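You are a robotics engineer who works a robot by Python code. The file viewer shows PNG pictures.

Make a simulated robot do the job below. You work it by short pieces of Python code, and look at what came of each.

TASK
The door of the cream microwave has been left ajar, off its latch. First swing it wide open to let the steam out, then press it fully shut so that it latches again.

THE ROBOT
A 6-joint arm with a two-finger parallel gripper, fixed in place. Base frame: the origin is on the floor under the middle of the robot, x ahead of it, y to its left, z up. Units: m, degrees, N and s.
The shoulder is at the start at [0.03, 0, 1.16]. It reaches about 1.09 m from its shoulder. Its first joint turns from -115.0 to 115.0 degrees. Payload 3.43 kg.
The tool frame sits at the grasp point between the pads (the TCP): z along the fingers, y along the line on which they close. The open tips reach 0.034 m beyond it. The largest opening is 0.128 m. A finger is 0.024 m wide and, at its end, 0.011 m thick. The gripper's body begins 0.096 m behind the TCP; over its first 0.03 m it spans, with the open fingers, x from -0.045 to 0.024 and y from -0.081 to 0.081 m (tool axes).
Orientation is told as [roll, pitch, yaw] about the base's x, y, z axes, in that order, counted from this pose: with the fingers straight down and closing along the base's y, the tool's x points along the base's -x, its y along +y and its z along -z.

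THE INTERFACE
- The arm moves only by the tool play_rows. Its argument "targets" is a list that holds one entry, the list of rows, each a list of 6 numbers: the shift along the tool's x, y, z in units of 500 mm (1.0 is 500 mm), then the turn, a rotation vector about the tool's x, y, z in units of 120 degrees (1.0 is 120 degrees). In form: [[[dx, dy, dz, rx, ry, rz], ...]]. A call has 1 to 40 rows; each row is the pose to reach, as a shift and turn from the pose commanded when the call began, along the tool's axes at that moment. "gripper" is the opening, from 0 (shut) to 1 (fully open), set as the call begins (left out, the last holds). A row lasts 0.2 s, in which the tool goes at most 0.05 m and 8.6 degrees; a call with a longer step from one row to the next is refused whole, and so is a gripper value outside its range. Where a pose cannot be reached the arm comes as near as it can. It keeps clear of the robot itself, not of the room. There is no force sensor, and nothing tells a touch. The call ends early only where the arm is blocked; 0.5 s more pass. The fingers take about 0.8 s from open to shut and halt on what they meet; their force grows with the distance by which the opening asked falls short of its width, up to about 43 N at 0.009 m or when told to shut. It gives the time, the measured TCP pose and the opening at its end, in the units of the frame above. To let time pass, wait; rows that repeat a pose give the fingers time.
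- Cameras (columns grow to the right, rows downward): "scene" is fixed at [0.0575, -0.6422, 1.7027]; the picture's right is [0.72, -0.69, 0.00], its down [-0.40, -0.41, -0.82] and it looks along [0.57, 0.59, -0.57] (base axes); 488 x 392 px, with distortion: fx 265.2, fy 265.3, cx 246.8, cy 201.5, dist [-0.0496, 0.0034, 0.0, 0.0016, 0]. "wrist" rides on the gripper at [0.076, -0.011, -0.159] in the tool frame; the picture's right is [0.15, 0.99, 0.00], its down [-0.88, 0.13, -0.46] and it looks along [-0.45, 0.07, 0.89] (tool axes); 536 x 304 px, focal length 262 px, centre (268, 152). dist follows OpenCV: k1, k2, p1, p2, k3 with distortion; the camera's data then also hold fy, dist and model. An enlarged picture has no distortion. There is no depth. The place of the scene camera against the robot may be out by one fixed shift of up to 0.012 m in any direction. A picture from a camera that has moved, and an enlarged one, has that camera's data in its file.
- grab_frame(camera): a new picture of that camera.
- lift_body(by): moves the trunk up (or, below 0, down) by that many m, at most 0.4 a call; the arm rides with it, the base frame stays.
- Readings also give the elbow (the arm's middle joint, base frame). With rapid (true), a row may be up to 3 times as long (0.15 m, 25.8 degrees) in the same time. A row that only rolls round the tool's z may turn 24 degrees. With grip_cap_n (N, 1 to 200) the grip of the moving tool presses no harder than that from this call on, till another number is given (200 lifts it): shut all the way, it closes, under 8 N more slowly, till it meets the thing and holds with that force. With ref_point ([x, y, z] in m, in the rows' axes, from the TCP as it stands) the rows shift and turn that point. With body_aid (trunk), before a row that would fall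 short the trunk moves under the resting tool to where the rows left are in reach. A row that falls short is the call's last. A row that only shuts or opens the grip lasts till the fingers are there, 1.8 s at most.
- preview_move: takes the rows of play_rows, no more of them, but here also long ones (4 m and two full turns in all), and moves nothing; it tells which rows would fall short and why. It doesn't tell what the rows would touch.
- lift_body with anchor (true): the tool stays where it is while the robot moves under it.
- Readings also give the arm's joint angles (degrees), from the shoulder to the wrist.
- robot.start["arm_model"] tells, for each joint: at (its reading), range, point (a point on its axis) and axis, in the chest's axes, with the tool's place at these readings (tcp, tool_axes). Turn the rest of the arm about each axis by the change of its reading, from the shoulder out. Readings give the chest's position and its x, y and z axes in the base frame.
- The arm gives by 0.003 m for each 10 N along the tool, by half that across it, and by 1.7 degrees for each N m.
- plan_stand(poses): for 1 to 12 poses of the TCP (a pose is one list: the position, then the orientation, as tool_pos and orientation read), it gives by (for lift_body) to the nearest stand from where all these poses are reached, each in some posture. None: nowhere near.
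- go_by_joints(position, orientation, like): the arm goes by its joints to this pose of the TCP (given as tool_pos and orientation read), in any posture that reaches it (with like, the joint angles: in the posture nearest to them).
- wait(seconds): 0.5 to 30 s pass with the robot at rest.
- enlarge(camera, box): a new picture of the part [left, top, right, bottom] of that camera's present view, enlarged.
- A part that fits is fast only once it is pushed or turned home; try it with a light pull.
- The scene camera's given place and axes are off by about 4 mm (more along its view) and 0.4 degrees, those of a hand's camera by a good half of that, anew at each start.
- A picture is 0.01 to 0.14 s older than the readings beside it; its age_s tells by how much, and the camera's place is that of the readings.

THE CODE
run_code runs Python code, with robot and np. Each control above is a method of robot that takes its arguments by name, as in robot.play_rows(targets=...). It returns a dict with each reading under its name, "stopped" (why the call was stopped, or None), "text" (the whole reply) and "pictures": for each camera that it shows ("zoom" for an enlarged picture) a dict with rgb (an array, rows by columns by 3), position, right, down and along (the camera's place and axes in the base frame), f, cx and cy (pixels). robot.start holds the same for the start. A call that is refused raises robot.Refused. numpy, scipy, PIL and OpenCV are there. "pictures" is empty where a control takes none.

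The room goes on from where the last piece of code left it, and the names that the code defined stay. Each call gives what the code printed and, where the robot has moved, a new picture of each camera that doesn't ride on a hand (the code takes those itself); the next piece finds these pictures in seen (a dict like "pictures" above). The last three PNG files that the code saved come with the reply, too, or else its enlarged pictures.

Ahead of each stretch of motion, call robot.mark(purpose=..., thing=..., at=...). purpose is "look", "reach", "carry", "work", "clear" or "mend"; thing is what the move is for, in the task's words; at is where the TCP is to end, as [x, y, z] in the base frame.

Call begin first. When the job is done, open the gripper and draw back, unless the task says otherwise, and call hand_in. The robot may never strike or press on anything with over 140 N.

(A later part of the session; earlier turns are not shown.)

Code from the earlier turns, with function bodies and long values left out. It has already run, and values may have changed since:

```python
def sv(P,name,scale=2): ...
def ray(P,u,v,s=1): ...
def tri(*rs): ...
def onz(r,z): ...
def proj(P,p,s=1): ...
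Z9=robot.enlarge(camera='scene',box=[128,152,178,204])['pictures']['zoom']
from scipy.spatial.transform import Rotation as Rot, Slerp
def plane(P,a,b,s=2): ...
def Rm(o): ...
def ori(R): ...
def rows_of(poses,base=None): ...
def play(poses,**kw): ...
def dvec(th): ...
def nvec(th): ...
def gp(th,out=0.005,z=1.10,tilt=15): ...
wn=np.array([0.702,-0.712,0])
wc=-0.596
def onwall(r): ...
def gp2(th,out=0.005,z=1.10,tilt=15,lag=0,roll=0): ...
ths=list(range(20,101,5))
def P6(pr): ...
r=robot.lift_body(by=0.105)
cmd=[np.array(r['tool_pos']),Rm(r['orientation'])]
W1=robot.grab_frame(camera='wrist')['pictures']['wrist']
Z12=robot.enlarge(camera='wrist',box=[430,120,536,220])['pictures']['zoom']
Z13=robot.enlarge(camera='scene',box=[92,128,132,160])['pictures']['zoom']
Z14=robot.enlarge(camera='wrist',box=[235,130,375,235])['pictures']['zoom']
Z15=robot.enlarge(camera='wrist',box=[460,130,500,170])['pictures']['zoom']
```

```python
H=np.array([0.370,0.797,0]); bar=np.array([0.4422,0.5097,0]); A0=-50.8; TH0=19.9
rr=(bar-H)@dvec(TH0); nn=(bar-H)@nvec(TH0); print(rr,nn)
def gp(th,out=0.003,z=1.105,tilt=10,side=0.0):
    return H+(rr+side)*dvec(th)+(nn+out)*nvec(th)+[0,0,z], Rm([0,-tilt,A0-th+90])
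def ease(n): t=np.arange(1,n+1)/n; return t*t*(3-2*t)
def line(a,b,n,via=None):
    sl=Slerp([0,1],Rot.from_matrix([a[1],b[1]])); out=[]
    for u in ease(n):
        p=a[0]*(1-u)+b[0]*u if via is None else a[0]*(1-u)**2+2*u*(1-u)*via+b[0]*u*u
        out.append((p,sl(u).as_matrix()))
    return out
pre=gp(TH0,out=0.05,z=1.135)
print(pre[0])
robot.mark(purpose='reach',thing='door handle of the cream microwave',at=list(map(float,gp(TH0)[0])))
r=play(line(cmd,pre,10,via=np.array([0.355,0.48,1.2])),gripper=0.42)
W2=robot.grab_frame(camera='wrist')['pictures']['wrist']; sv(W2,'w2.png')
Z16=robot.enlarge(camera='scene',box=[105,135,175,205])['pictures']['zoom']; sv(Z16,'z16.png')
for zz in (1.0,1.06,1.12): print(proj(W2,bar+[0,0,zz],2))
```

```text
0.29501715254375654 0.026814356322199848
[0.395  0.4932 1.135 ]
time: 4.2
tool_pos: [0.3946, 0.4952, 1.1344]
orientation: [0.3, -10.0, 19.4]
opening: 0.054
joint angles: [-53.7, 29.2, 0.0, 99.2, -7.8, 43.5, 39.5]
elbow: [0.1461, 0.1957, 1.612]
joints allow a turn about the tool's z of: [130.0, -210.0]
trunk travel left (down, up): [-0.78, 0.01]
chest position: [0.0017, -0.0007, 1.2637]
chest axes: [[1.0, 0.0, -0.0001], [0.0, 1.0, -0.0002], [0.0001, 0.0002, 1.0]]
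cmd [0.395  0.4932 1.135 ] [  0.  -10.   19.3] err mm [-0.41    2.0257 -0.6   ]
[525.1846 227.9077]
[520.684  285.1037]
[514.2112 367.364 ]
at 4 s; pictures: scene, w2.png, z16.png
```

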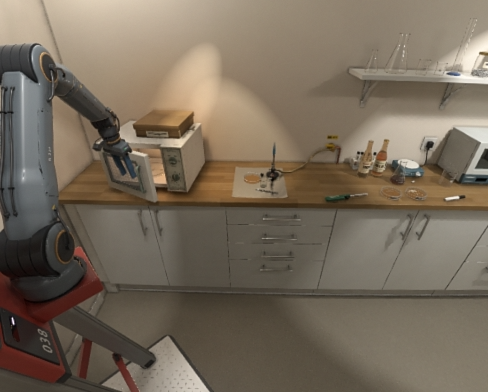

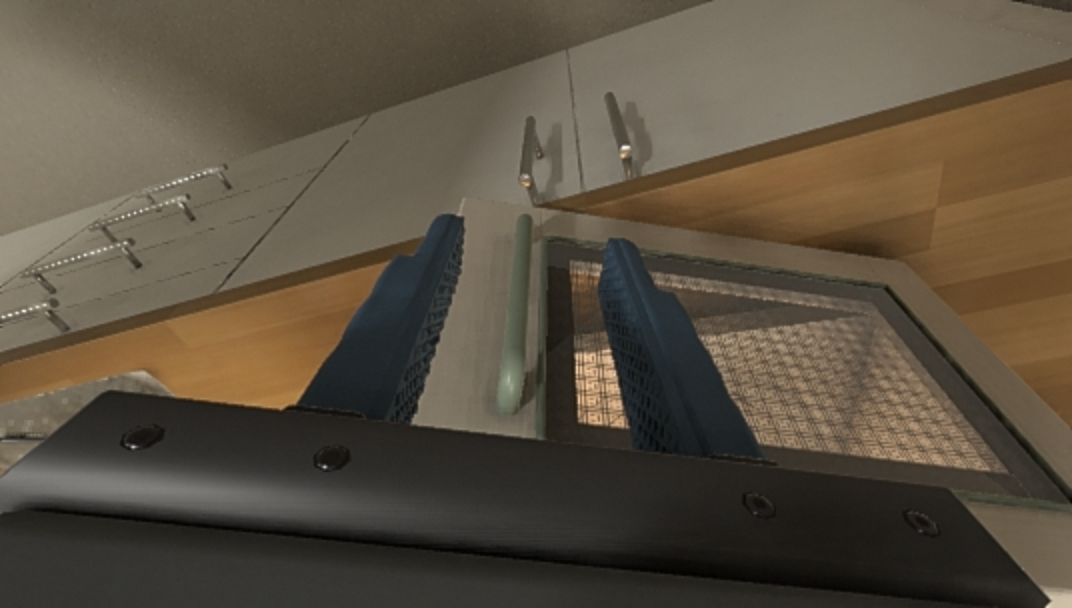

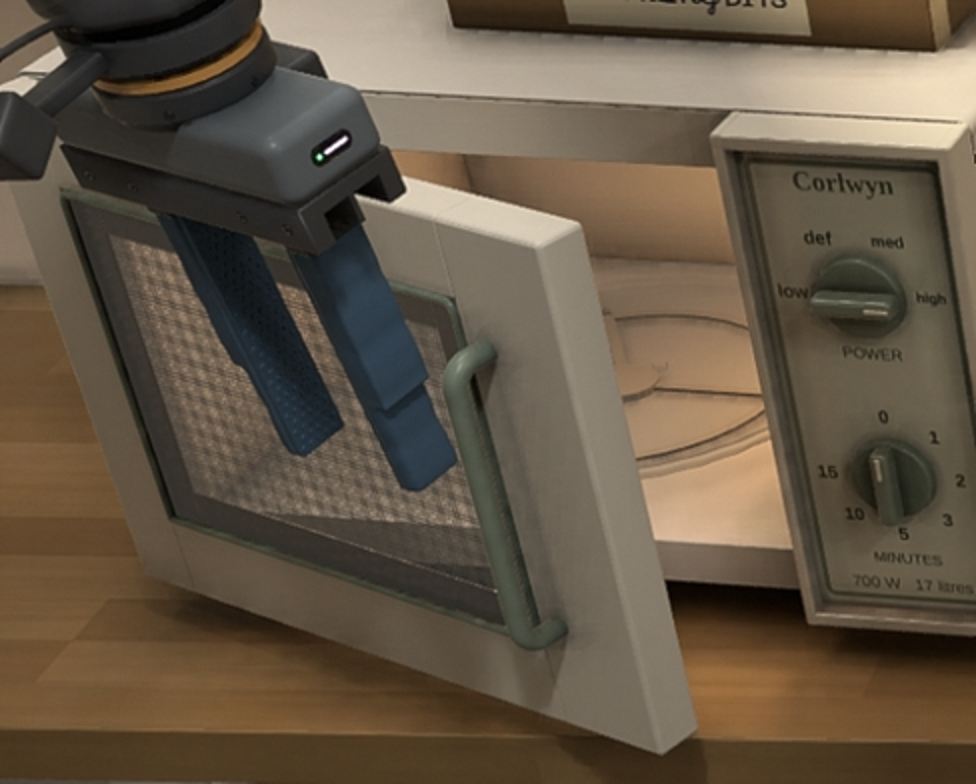

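```python
pm=np.array(r['tool_pos']);Rme=Rm(r['orientation'])
for sx in (0.012,-0.012):
    for sy in (-0.027,0.027):
        q=pm+Rme@np.array([sx,sy,0.034]); print(sx,sy,proj(W2,q,2),proj(Z16,q,2))
g=gp(TH0)
r=play(line(cmd,g,5))
W3=robot.grab_frame(camera='wrist')['pictures']['wrist']; sv(W3,'w3.png')
r=play([g],gripper=0.0,grip_cap_n=25)
W4=robot.grab_frame(camera='wrist')['pictures']['wrist']; sv(W4,'w4.png')
Z17=robot.enlarge(camera='scene',box=[105,135,175,205])['pictures']['zoom']; sv(Z17,'z17.png')
```

```text
0.012 -0.027 [470.9601 216.5783] [411.4604 504.8932]
0.012 0.027 [609.1733 236.4806] [316.8625 474.8893]
-0.012 -0.027 [465.4658 273.4869] [452.7127 470.657 ]
-0.012 0.027 [596.8443 291.4312] [358.5956 441.5675]
time: 5.7
tool_pos: [0.4391, 0.5089, 1.1054]
orientation: [0.3, -10.0, 19.4]
opening: 0.054
joint angles: [-51.2, 35.7, 0.0, 92.6, -7.2, 43.4, 36.6]
elbow: [0.1751, 0.2148, 1.5818]
joints allow a turn about the tool's z of: [130.0, -210.0]
trunk travel left (down, up): [-0.78, 0.01]
chest position: [0.0016, -0.0008, 1.2637]
chest axes: [[1.0, 0.0, 0.0001], [0.0, 1.0, -0.0001], [-0.0001, 0.0001, 1.0]]
cmd [0.4394 0.5087 1.105 ] [  0.  -10.   19.3] err mm [-0.2686  0.1915  0.4   ]
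time: 8.2
tool_pos: [0.4386, 0.5094, 1.1079]
orientation: [0.0, -9.9, 19.2]
opening: 0.0103
joint angles: [-51.3, 35.8, 0.0, 92.4, -7.5, 43.6, 37.1]
elbow: [0.177, 0.2185, 1.5812]
joints allow a turn about the tool's z of: [130.0, -210.0]
trunk travel left (down, up): [-0.78, 0.01]
chest position: [0.0016, -0.0006, 1.2637]
chest axes: [[1.0, 0.0001, 0.0], [-0.0001, 1.0, -0.0002], [0.0, 0.0002, 1.0]]
cmd [0.4394 0.5087 1.105 ] [  0.  -10.   19.3] err mm [-0.7686  0.6915  2.9   ]
at 8 s; pictures: scene, w3.png, w4.png, z17.png
```

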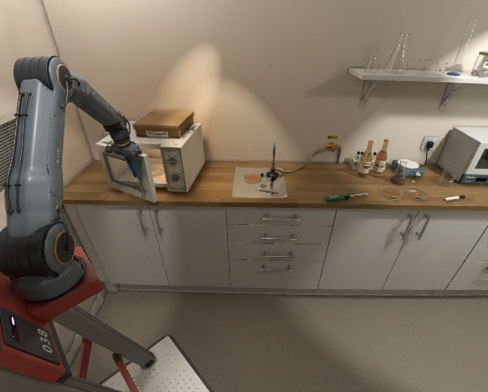

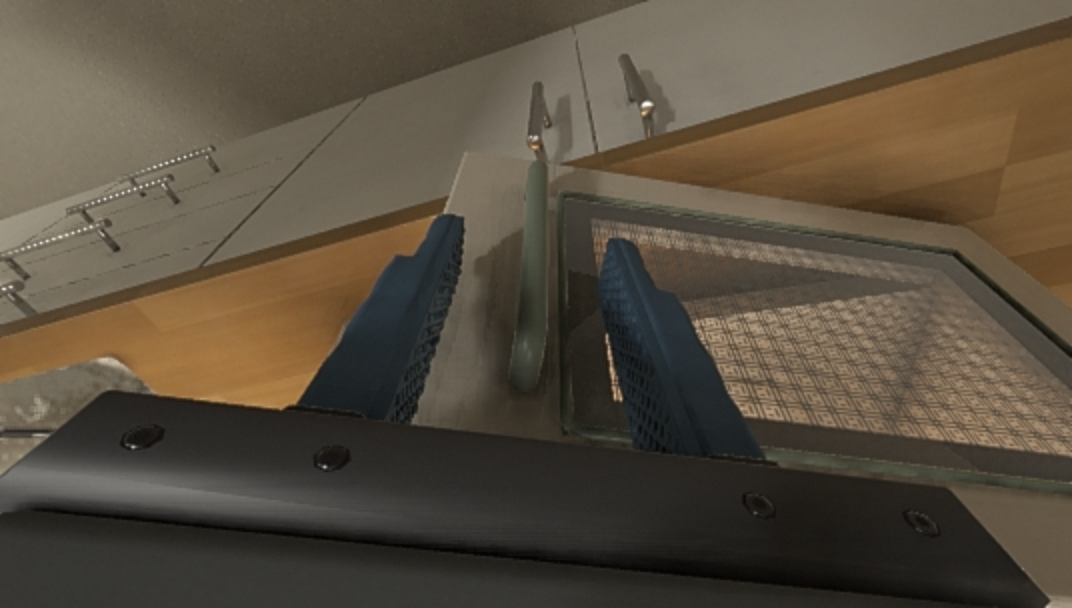

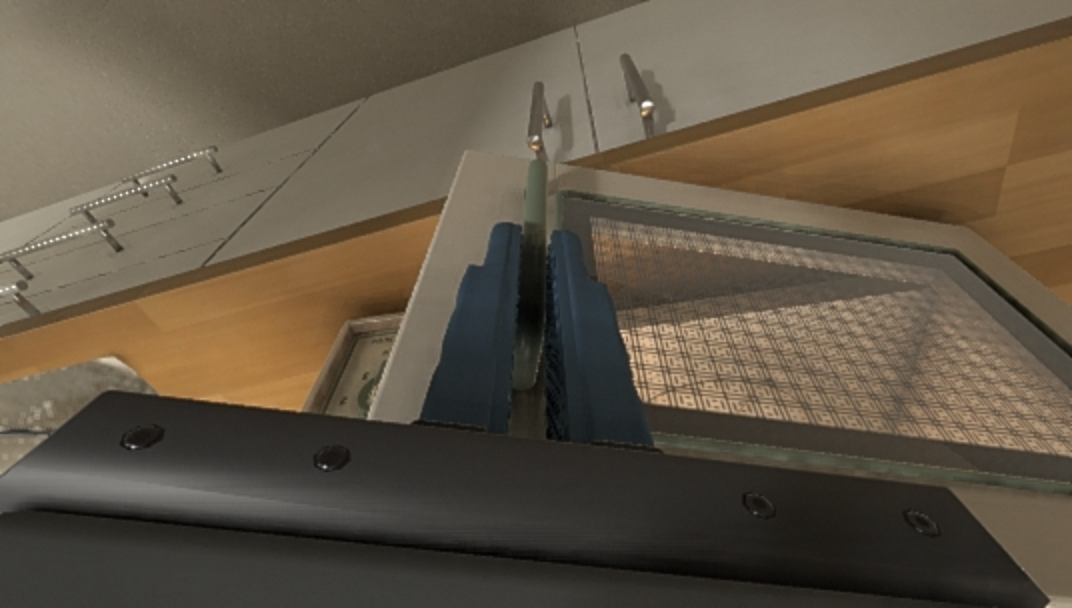

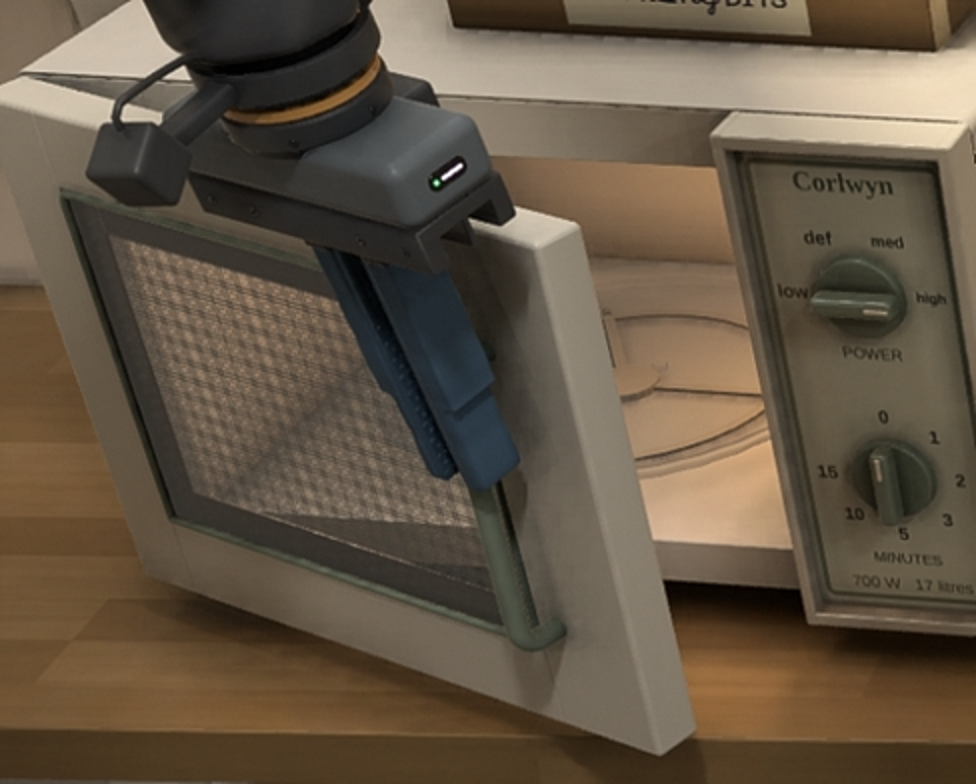

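```python
def arc(t0,t1,n,**kw): return [gp(t0+(t1-t0)*u,**kw) for u in ease(n)]
robot.mark(purpose='work',thing='door of the cream microwave: swing it wide open',at=list(map(float,gp(92)[0])))
r=play(arc(TH0,55,10))
W5=robot.grab_frame(camera='wrist')['pictures']['wrist']; sv(W5,'w5.png')
Z18=robot.enlarge(camera='scene',box=[92,128,132,160])['pictures']['zoom']; sv(Z18,'z18.png')
Z19=robot.enlarge(camera='scene',box=[70,90,230,220])['pictures']['zoom']; sv(Z19,'z19.png')
e=np.array(r['tool_pos'])-cmd[0]; print('radial',e@dvec(55),'normal',e@nvec(55))
```

```text
time: 10.7
tool_pos: [0.2611, 0.5211, 1.1067]
orientation: [0.0, -10.3, -15.8]
opening: 0.0103
joint angles: [-67.9, 29.4, 0.0, 103.7, -14.1, 46.6, 93.4]
elbow: [0.0915, 0.2216, 1.6112]
joints allow a turn about the tool's z of: [80.0, -260.0]
trunk travel left (down, up): [-0.78, 0.01]
chest position: [0.0015, -0.001, 1.2637]
chest axes: [[1.0, 0.0, 0.0001], [0.0, 1.0, 0.0001], [-0.0001, -0.0001, 1.0]]
cmd [0.261  0.5212 1.105 ] [ -0.  -10.  -15.8] err mm [ 0.1153 -0.147   1.7   ]
radial 0.00011011077369189991 normal -0.00015093698535511684
at 11 s; pictures: scene, w5.png, z18.png, z19.png
```

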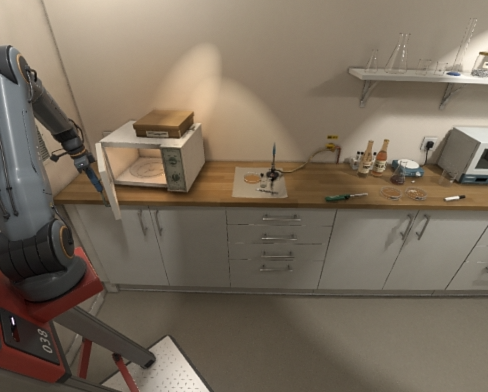

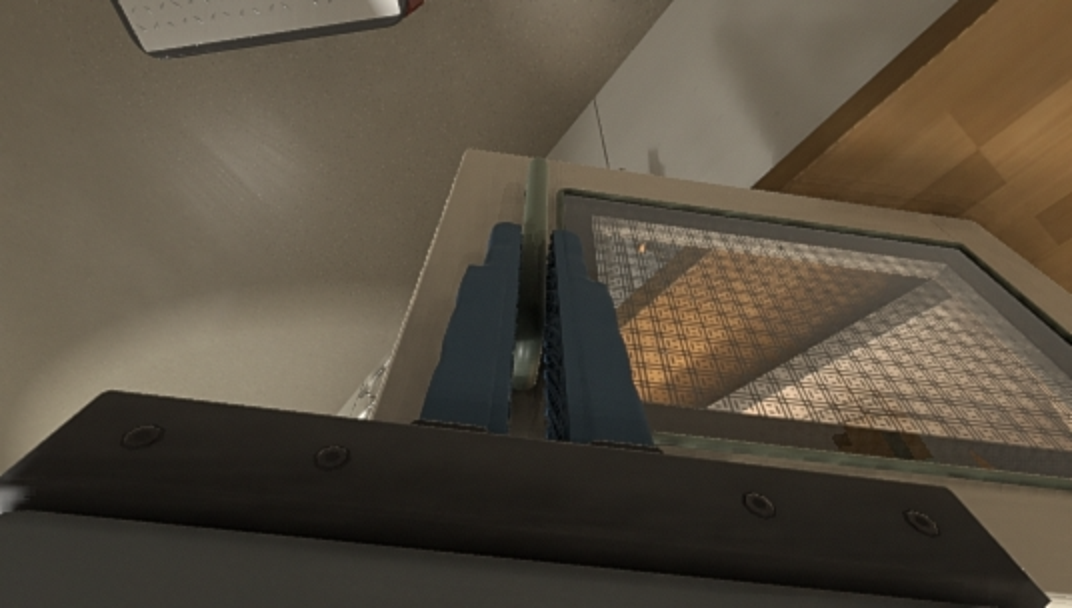

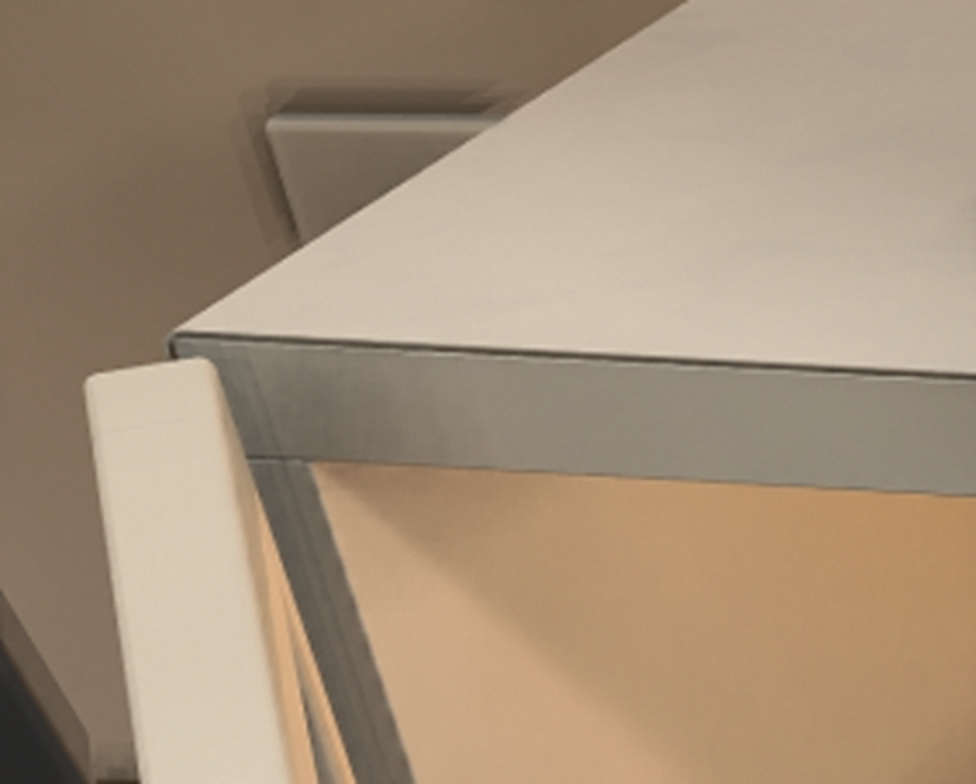

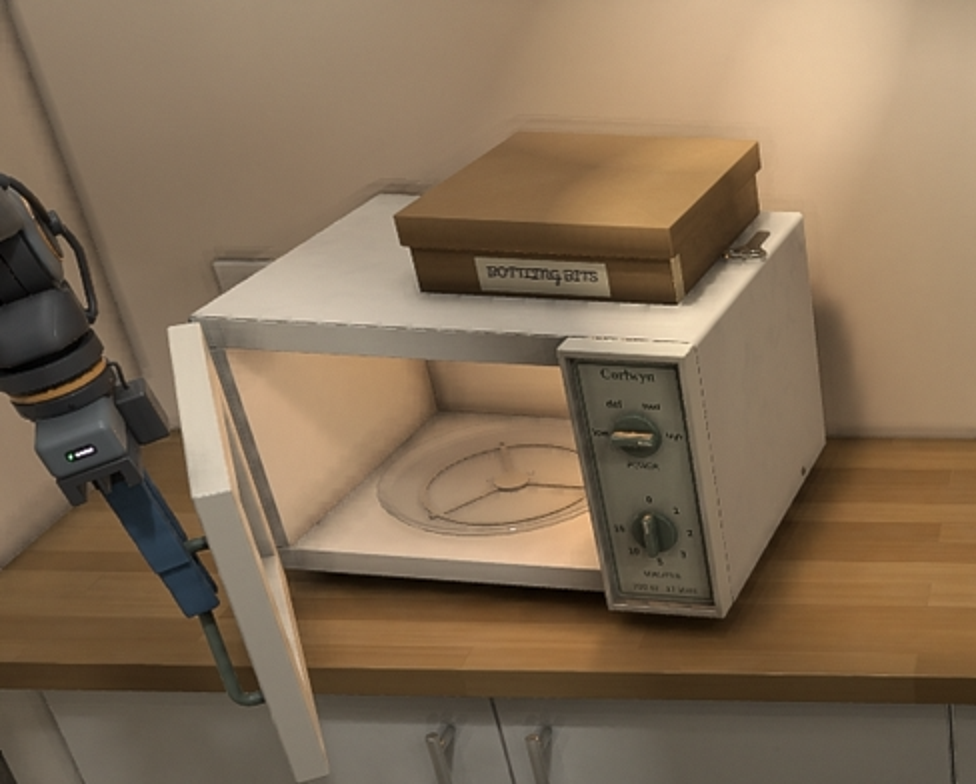

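```python
zt=1.189
a0=[onz(ray(Z13,*p,2),zt) for p in [(86,382),(182,341),(200,409),(284,374)]]
a1=[onz(ray(Z18,*p,2),zt) for p in [(84,377),(210,357),(93,435),(226,414)]]
for x,y in zip(a0,a1): print(x,y,(y-x)*1000)
an=np.radians(-35.5); R2=np.array([[np.cos(an),-np.sin(an)],[np.sin(an),np.cos(an)]])
for x,y in zip(a0,a1): print(np.linalg.solve(np.eye(2)-R2,y[:2]-R2@x[:2]))
# wrist: door bottom corners before / after
for W,pp in ((W4,[(466,151),(968,226)]),(W5,[(467,150),(973,219)])):
    q=[onz(ray(W,*p,2),0.932) for p in pp]; d=q[0]-q[1]; print(q,np.degrees(np.arctan2(d[1],d[0])),np.linalg.norm(d))
# side wall from wrist picture W1 (counter's end)
for p in [(1043,5),(1071,130)]: 
    q=onz(ray(W1,*p,2),0.915); print(q,wn@q)
for t in (90,95,100):
    p,R=gp(t); c=p+R@np.array([0.076,-0.011,-0.159]); print(t,p,'cam to wall',wn@c-wc,c)
```

```text
[0.3641 0.7928 1.189 ] [0.3647 0.7961 1.189 ] [0.6435 3.2194 0.    ]
[0.3872 0.8026 1.189 ] [0.3884 0.7889 1.189 ] [  1.1932 -13.6745   0.    ]
[0.3766 0.7604 1.189 ] [0.3552 0.7615 1.189 ] [-21.3572   1.0534   0.    ]
[0.3966 0.7679 1.189 ] [0.3796 0.7538 1.189 ] [-16.9314 -14.1846   0.    ]
[0.3694 0.7935]
[0.3664 0.7939]
[0.3676 0.7943]
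[0.3659 0.7873]
[array([0.4746, 0.4744, 0.932 ]), array([0.3635, 0.7901, 0.932 ])] -70.61059205581056 0.3346554898456408
[array([0.272 , 0.4716, 0.932 ]), array([0.3596, 0.7959, 0.932 ])] -105.10054352214668 0.33588660992450037
[0.1391 0.9749 0.915 ] -0.5965036769836137
[0.2503 1.0798 0.915 ] -0.5931527188393264
90 [0.1225 0.6336 1.105 ] cam to wall 0.1278411773019857 [0.0493 0.7061 1.2484]
95 [0.1092 0.6558 1.105 ] cam to wall 0.10298572385354837 [0.0426 0.7344 1.2484]
100 [0.0979 0.6791 1.105 ] cam to wall 0.07954044128791327 [0.0383 0.7632 1.2484]
at 11 s; pictures: none, as the robot has not moved
```

```python
H=np.array([0.368,0.7945,0]); rr=(bar-H)@dvec(TH0); nn=(bar-H)@nvec(TH0)
print(rr,nn,(gp(54.5)[0]-cmd[0])*1000)
ps=arc(54.6,93.5,12)
print(robot.preview_move(targets=[rows_of(ps)])['text'])
r=play(ps,grip_cap_n=15)
W6=robot.grab_frame(camera='wrist')['pictures']['wrist']; sv(W6,'w6.png')
Z20=robot.enlarge(camera='scene',box=[30,90,210,230])['pictures']['zoom']; sv(Z20,'z20.png')
e=np.array(r['tool_pos'])-cmd[0]; print('radial',e@dvec(93.5),'normal',e@nvec(93.5))
```

```text
0.29331867895022484 0.02410046843725031 [ 3.4764 -2.5187  0.    ]
every row is in reach
time: 13.5
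tool_pos: [0.1122, 0.6461, 1.1054]
orientation: [0.0, -10.2, -54.1]
opening: 0.0104
joint angles: [-82.8, 42.2, 0.0, 80.8, -7.6, 64.7, 140.8]
elbow: [0.0384, 0.3103, 1.5482]
joints allow a turn about the tool's z of: [30.0, -310.0]
trunk travel left (down, up): [-0.78, 0.01]
chest position: [0.0015, -0.0008, 1.2637]
chest axes: [[1.0, 0.0001, 0.0002], [-0.0001, 1.0, -0.0001], [-0.0002, 0.0001, 1.0]]
cmd [0.114  0.6453 1.105 ] [  0.  -10.  -54.3] err mm [-1.7865  0.7557  0.4   ]
radial 0.0010098029939470433 normal 0.0016561780369004886
at 14 s; pictures: scene, w6.png, z20.png
```

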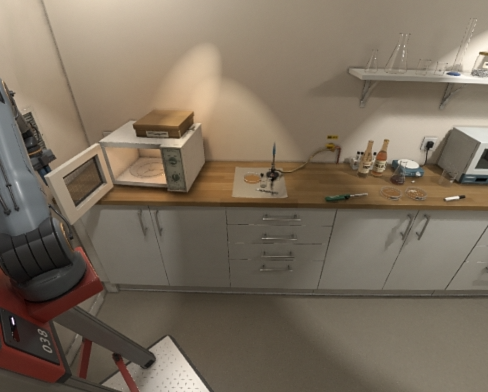

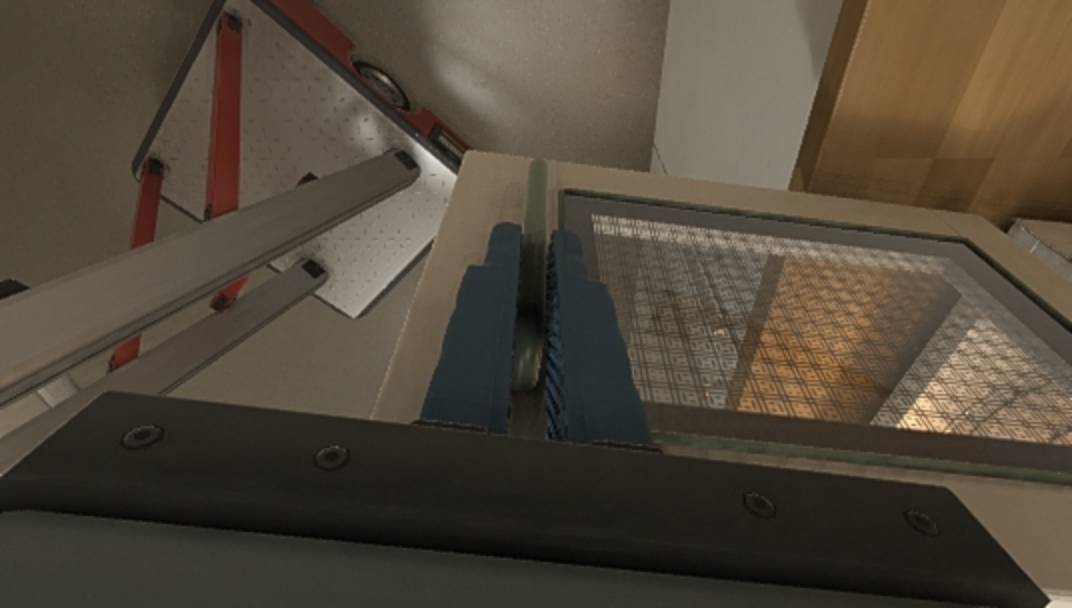

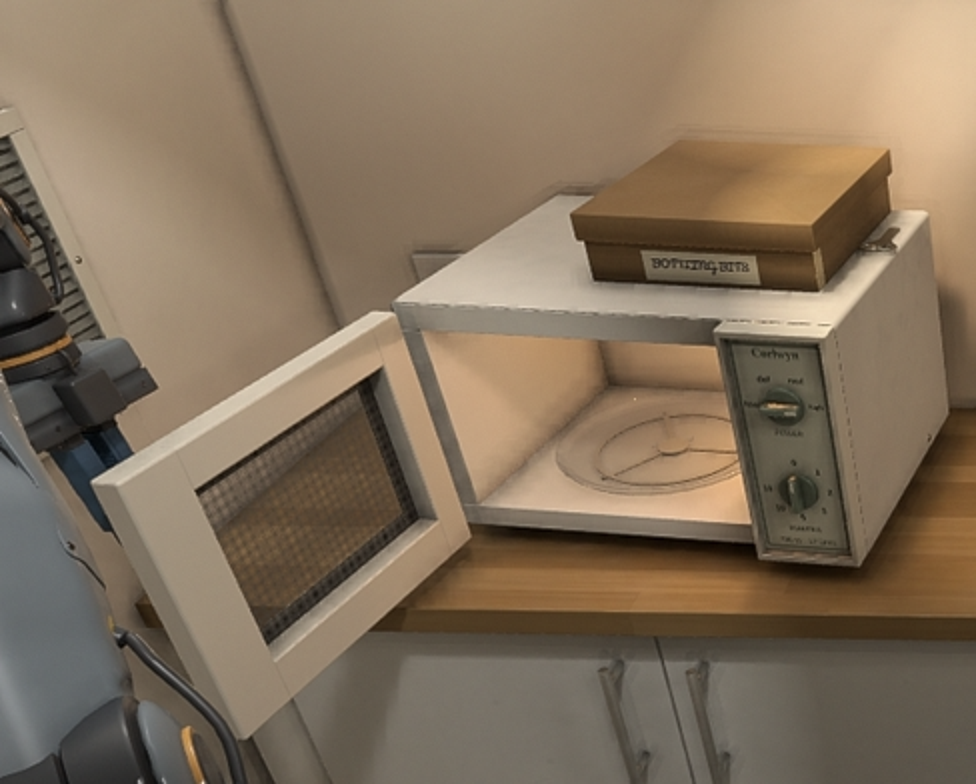

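```python
a=onz(ray(Z20,112,486,2),1.188); b=onz(ray(Z20,393,316,2),1.188); d=a-b
print(a,b,'door angle',A0-np.degrees(np.arctan2(d[1],d[0])),np.linalg.norm(d))
q=[onz(ray(W6,*p,2),0.932) for p in [(466,151),(978,215)]]; d=q[0]-q[1]; print(q,A0-np.degrees(np.arctan2(d[1],d[0])))
r=robot.wait(seconds=3); print(r['text'])
# where the door's free front corner would lie when shut, against the panel's front
fc=np.array([0.4768,0.4753,0]); a_=(fc-H)@dvec(TH0); b_=(fc-H)@nvec(TH0)
for t in (1,0,-1):
    c=H+a_*dvec(t)+b_*nvec(t)
    print(t,c,'proud of panel mm',[(1000*(c-np.array(p))@nvec(0)).round(1) for p in ([0.5844,0.5273,0],[0.6512,0.4446,0],[0.6516,0.4467,0])])
print(onz(ray(Z9,720,583,2),0.931), onz(ray(Z9,518,760,2),0.931))
```

```text
[0.1029 0.5749 1.188 ] [0.3769 0.7744 1.188 ] door angle 93.13763964460215 0.33891855974379
[array([0.0886, 0.5997, 0.932 ]), array([0.3558, 0.8025, 0.932 ])] 92.01093023696639
time: 16.5
tool_pos: [0.1122, 0.6462, 1.1054]
orientation: [0.0, -10.2, -54.1]
opening: 0.0104
joint angles: [-82.8, 42.2, 0.0, 80.8, -7.6, 64.7, 140.8]
elbow: [0.0384, 0.3103, 1.5482]
trunk travel left (down, up): [-0.78, 0.01]
chest position: [0.0015, -0.0008, 1.2637]
chest axes: [[1.0, 0.0, 0.0002], [0.0, 1.0, -0.0001], [-0.0002, 0.0001, 1.0]]
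1 [0.5743 0.5278 0.    ] proud of panel mm [np.float64(7.5), np.float64(7.0), np.float64(8.7)]
0 [0.579  0.5314 0.    ] proud of panel mm [np.float64(1.6), np.float64(1.1), np.float64(2.8)]
-1 [0.5835 0.5351 0.    ] proud of panel mm [np.float64(-4.3), np.float64(-4.8), np.float64(-3.1)]
[0.5837 0.5281 0.931 ] [0.4766 0.4758 0.931 ]
at 17 s; pictures: scene
```

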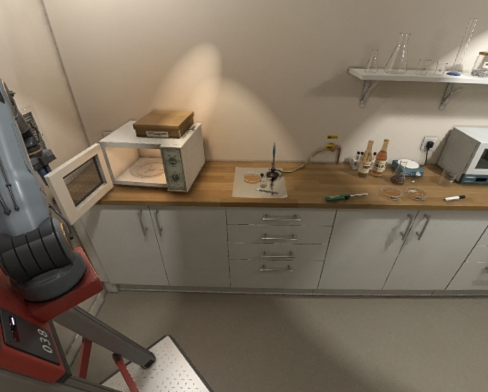

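```python
ps=arc(93.5,-1.1,24)
print(robot.preview_move(targets=[rows_of(ps)])['text'])
robot.mark(purpose='work',thing='door of the cream microwave: press it fully shut',at=list(map(float,ps[-1][0])))
r=play(ps,grip_cap_n=40)
W7=robot.grab_frame(camera='wrist')['pictures']['wrist']; sv(W7,'w7.png')
Z21=robot.enlarge(camera='scene',box=[70,90,230,220])['pictures']['zoom']; sv(Z21,'z21.png')
Z22=robot.enlarge(camera='scene',box=[140,135,215,200])['pictures']['zoom']; sv(Z22,'z22.png')
e=np.array(r['tool_pos'])-cmd[0]; print('radial',e@dvec(0),'normal',e@nvec(0))
```

```text
every row is in reach
time: 21.5
tool_pos: [0.5351, 0.5517, 1.1064]
orientation: [-0.1, -9.3, 39.9]
opening: 0.0103
joint angles: [-46.3, 47.7, 0.0, 70.8, -1.3, 52.2, 7.0]
elbow: [0.234, 0.2448, 1.517]
joints allow a turn about the tool's z of: [160.0, -180.0]
trunk travel left (down, up): [-0.78, 0.01]
chest position: [0.0005, 0.0001, 1.2636]
chest axes: [[1.0, -0.0001, 0.0005], [0.0001, 1.0, 0.0002], [-0.0005, -0.0002, 1.0]]
cmd [0.537  0.5533 1.105 ] [ -0.  -10.   40.3] err mm [-1.9469 -1.5668  1.4   ]
radial -1.6265222356271753e-05 normal 0.002498984919037858
at 22 s; pictures: scene, w7.png, z21.png, z22.png
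```

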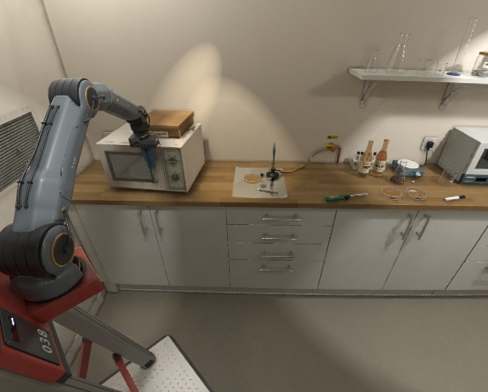

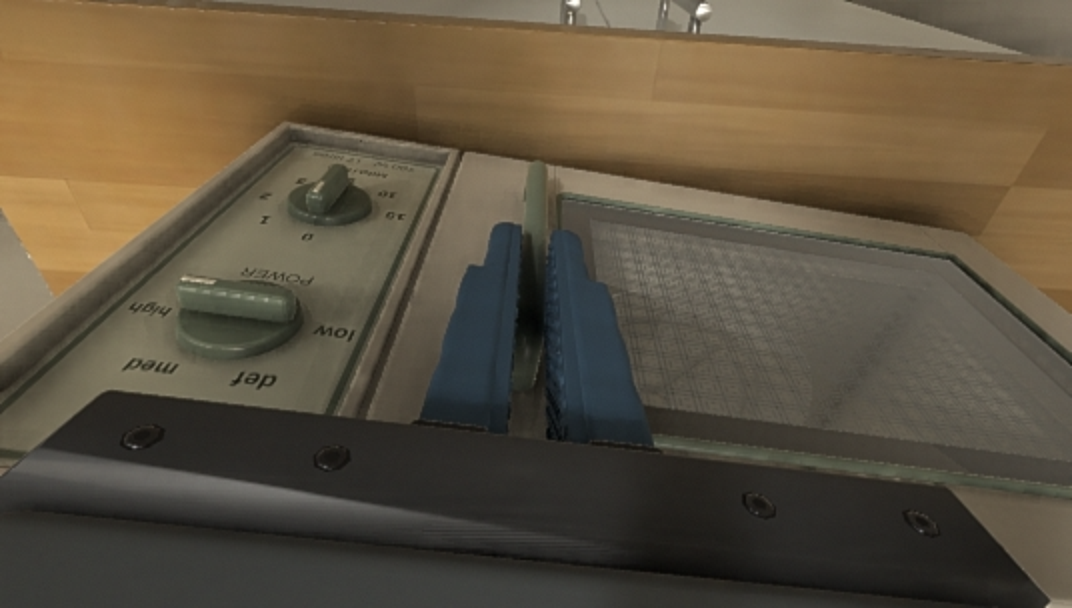

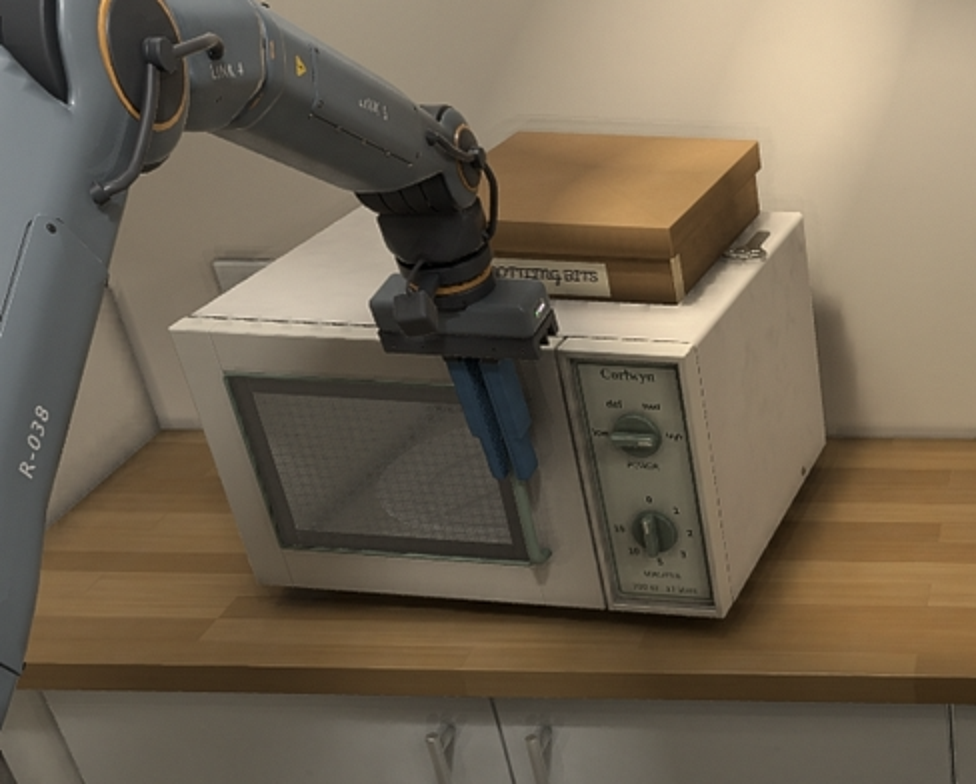

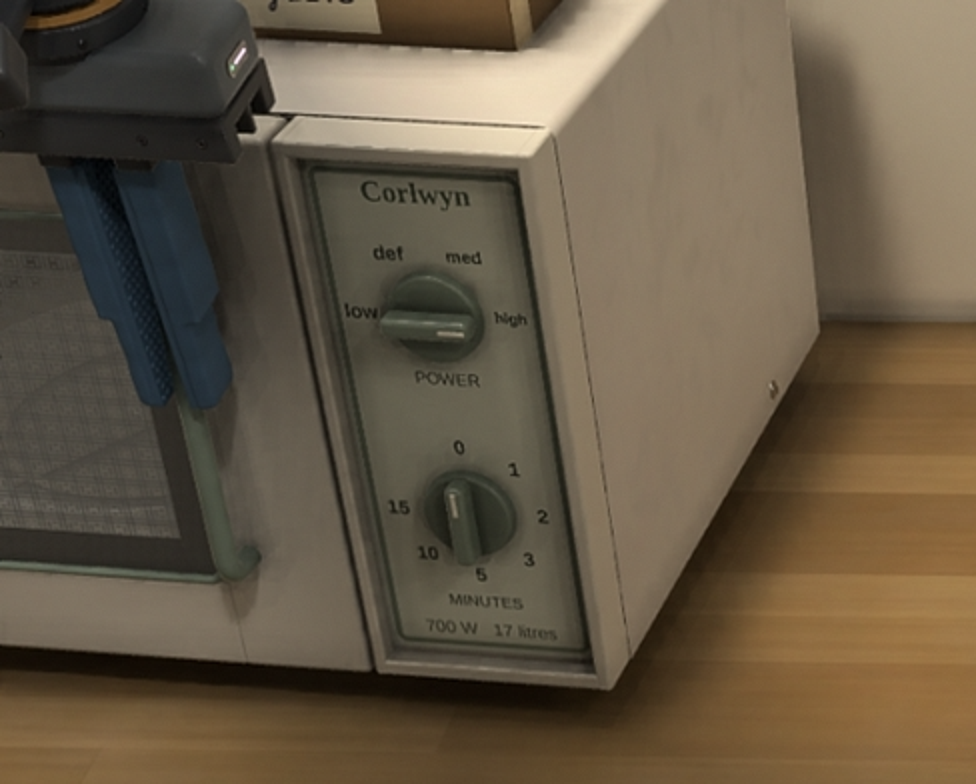

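```python
end=gp(0,out=0.14,z=1.22)
robot.mark(purpose='clear',thing='door handle of the cream microwave',at=list(map(float,end[0])))
r=play([(cmd[0].copy(),cmd[1].copy())],gripper=0.4)
W8=robot.grab_frame(camera='wrist')['pictures']['wrist']; sv(W8,'w8.png')
Z23=robot.enlarge(camera='scene',box=[140,135,215,200])['pictures']['zoom']; sv(Z23,'z23.png')
```

```text
time: 22.6
tool_pos: [0.5363, 0.5553, 1.1062]
orientation: [0.1, -9.9, 40.2]
opening: 0.0514
joint angles: [-46.3, 47.9, 0.0, 70.4, -1.3, 51.8, 6.8]
elbow: [0.2363, 0.2439, 1.5179]
joints allow a turn about the tool's z of: [160.0, -180.0]
trunk travel left (down, up): [-0.78, 0.01]
chest position: [0.0012, 0.0002, 1.265]
chest axes: [[1.0, -0.0001, 0.0], [0.0001, 1.0, -0.0001], [0.0, 0.0001, 1.0]]
cmd [0.537  0.5533 1.105 ] [ -0.  -10.   40.3] err mm [-0.7469  2.0332  1.2   ]
at 23 s; pictures: scene, w8.png, z23.png
```

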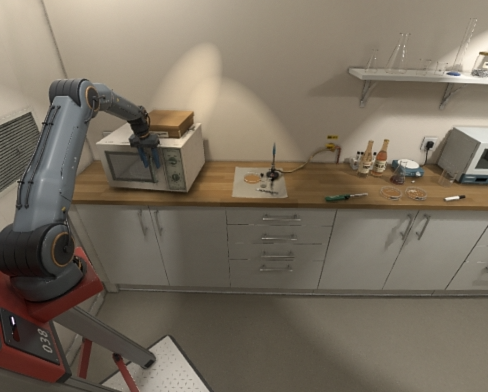

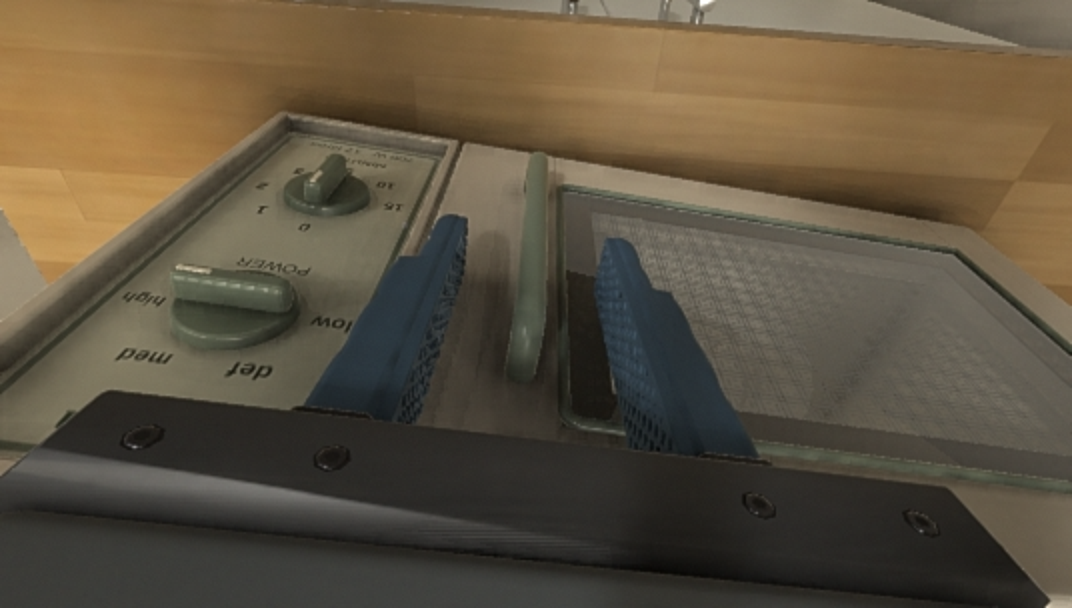

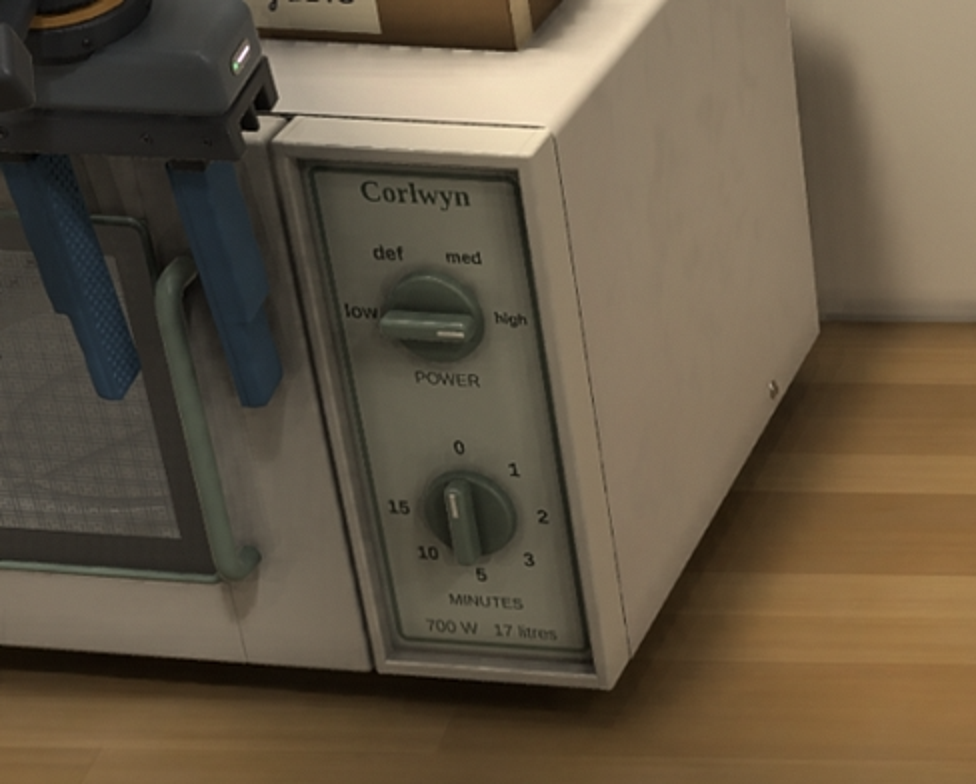

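```python
end=(end[0],cmd[1].copy())
via=gp(0,out=0.09,z=1.125)[0]
r=play(line(cmd,end,8,via=via),gripper=0.75,grip_cap_n=200)
W9=robot.grab_frame(camera='wrist')['pictures']['wrist']; sv(W9,'w9.png')
Z24=robot.enlarge(camera='scene',box=[140,135,215,200])['pictures']['zoom']; sv(Z24,'z24.png')
Z25=robot.enlarge(camera='wrist',box=[200,180,300,240])['pictures']['zoom']
Z26=robot.enlarge(camera='scene',box=[70,90,230,220])['pictures']['zoom']; sv(Z26,'z26.png')
```

```text
time: 24.7
tool_pos: [0.4251, 0.4632, 1.2187]
orientation: [0.0, -9.9, 40.2]
opening: 0.0958
joint angles: [-47.9, 22.6, 0.0, 96.7, -1.7, 50.8, 8.7]
elbow: [0.1365, 0.1493, 1.6363]
joints allow a turn about the tool's z of: [160.0, -180.0]
trunk travel left (down, up): [-0.78, 0.01]
chest position: [0.0012, 0.0002, 1.265]
chest axes: [[1.0, 0.0, -0.0001], [0.0, 1.0, -0.0002], [0.0001, 0.0002, 1.0]]
cmd [0.4262 0.4635 1.22  ] [ -0.  -10.   40.3] err mm [-1.1172 -0.278  -1.3   ]
at 25 s; pictures: scene, w9.png, z24.png, z26.png
```

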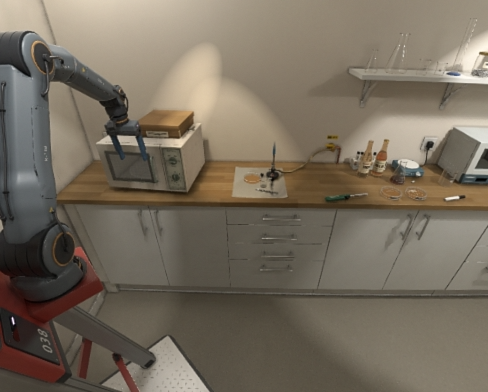

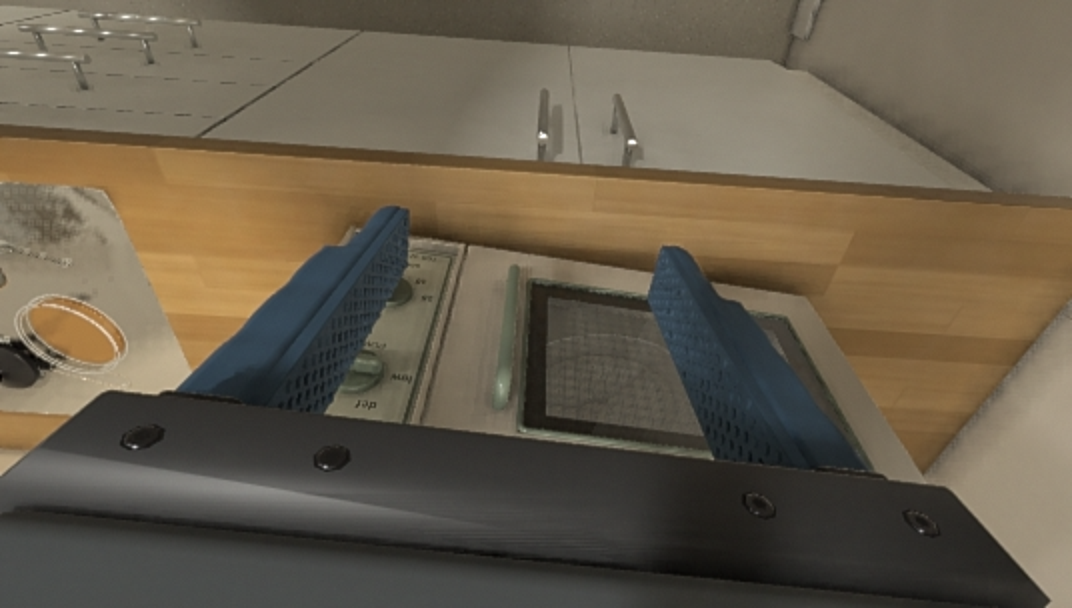

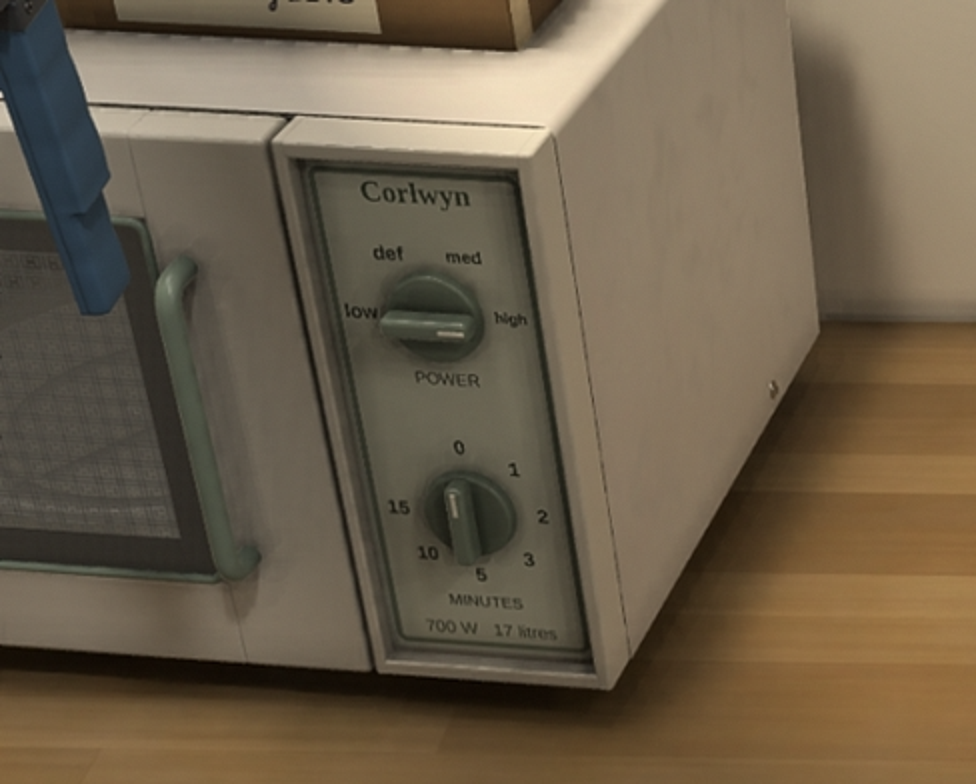

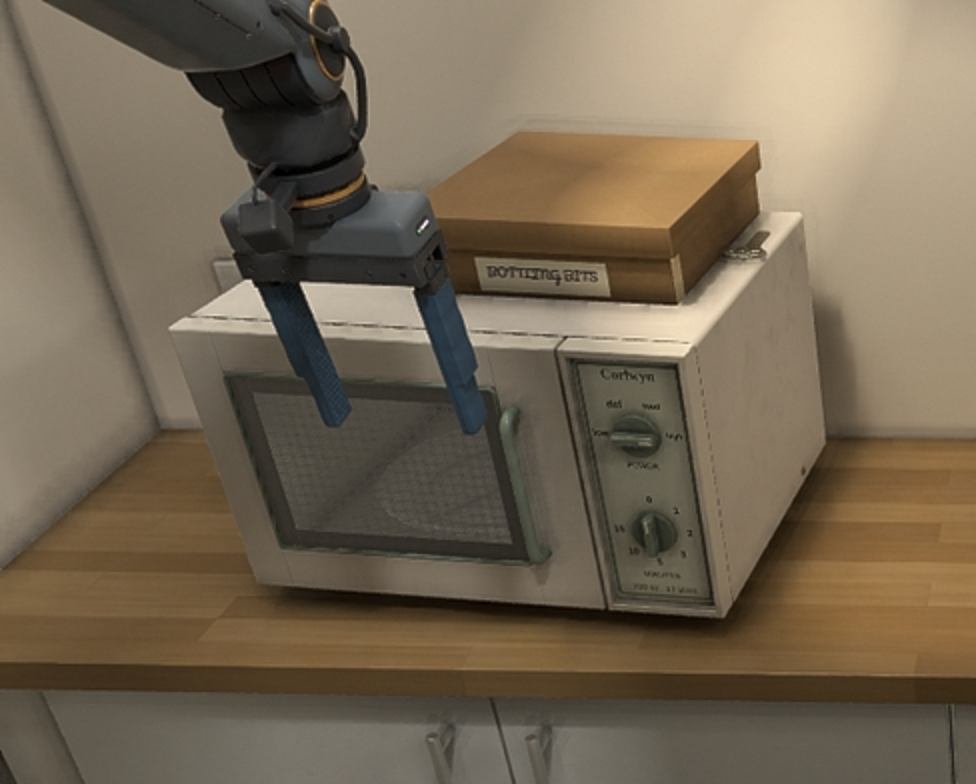

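Request:
hand_in()

```text
Handed in.
```

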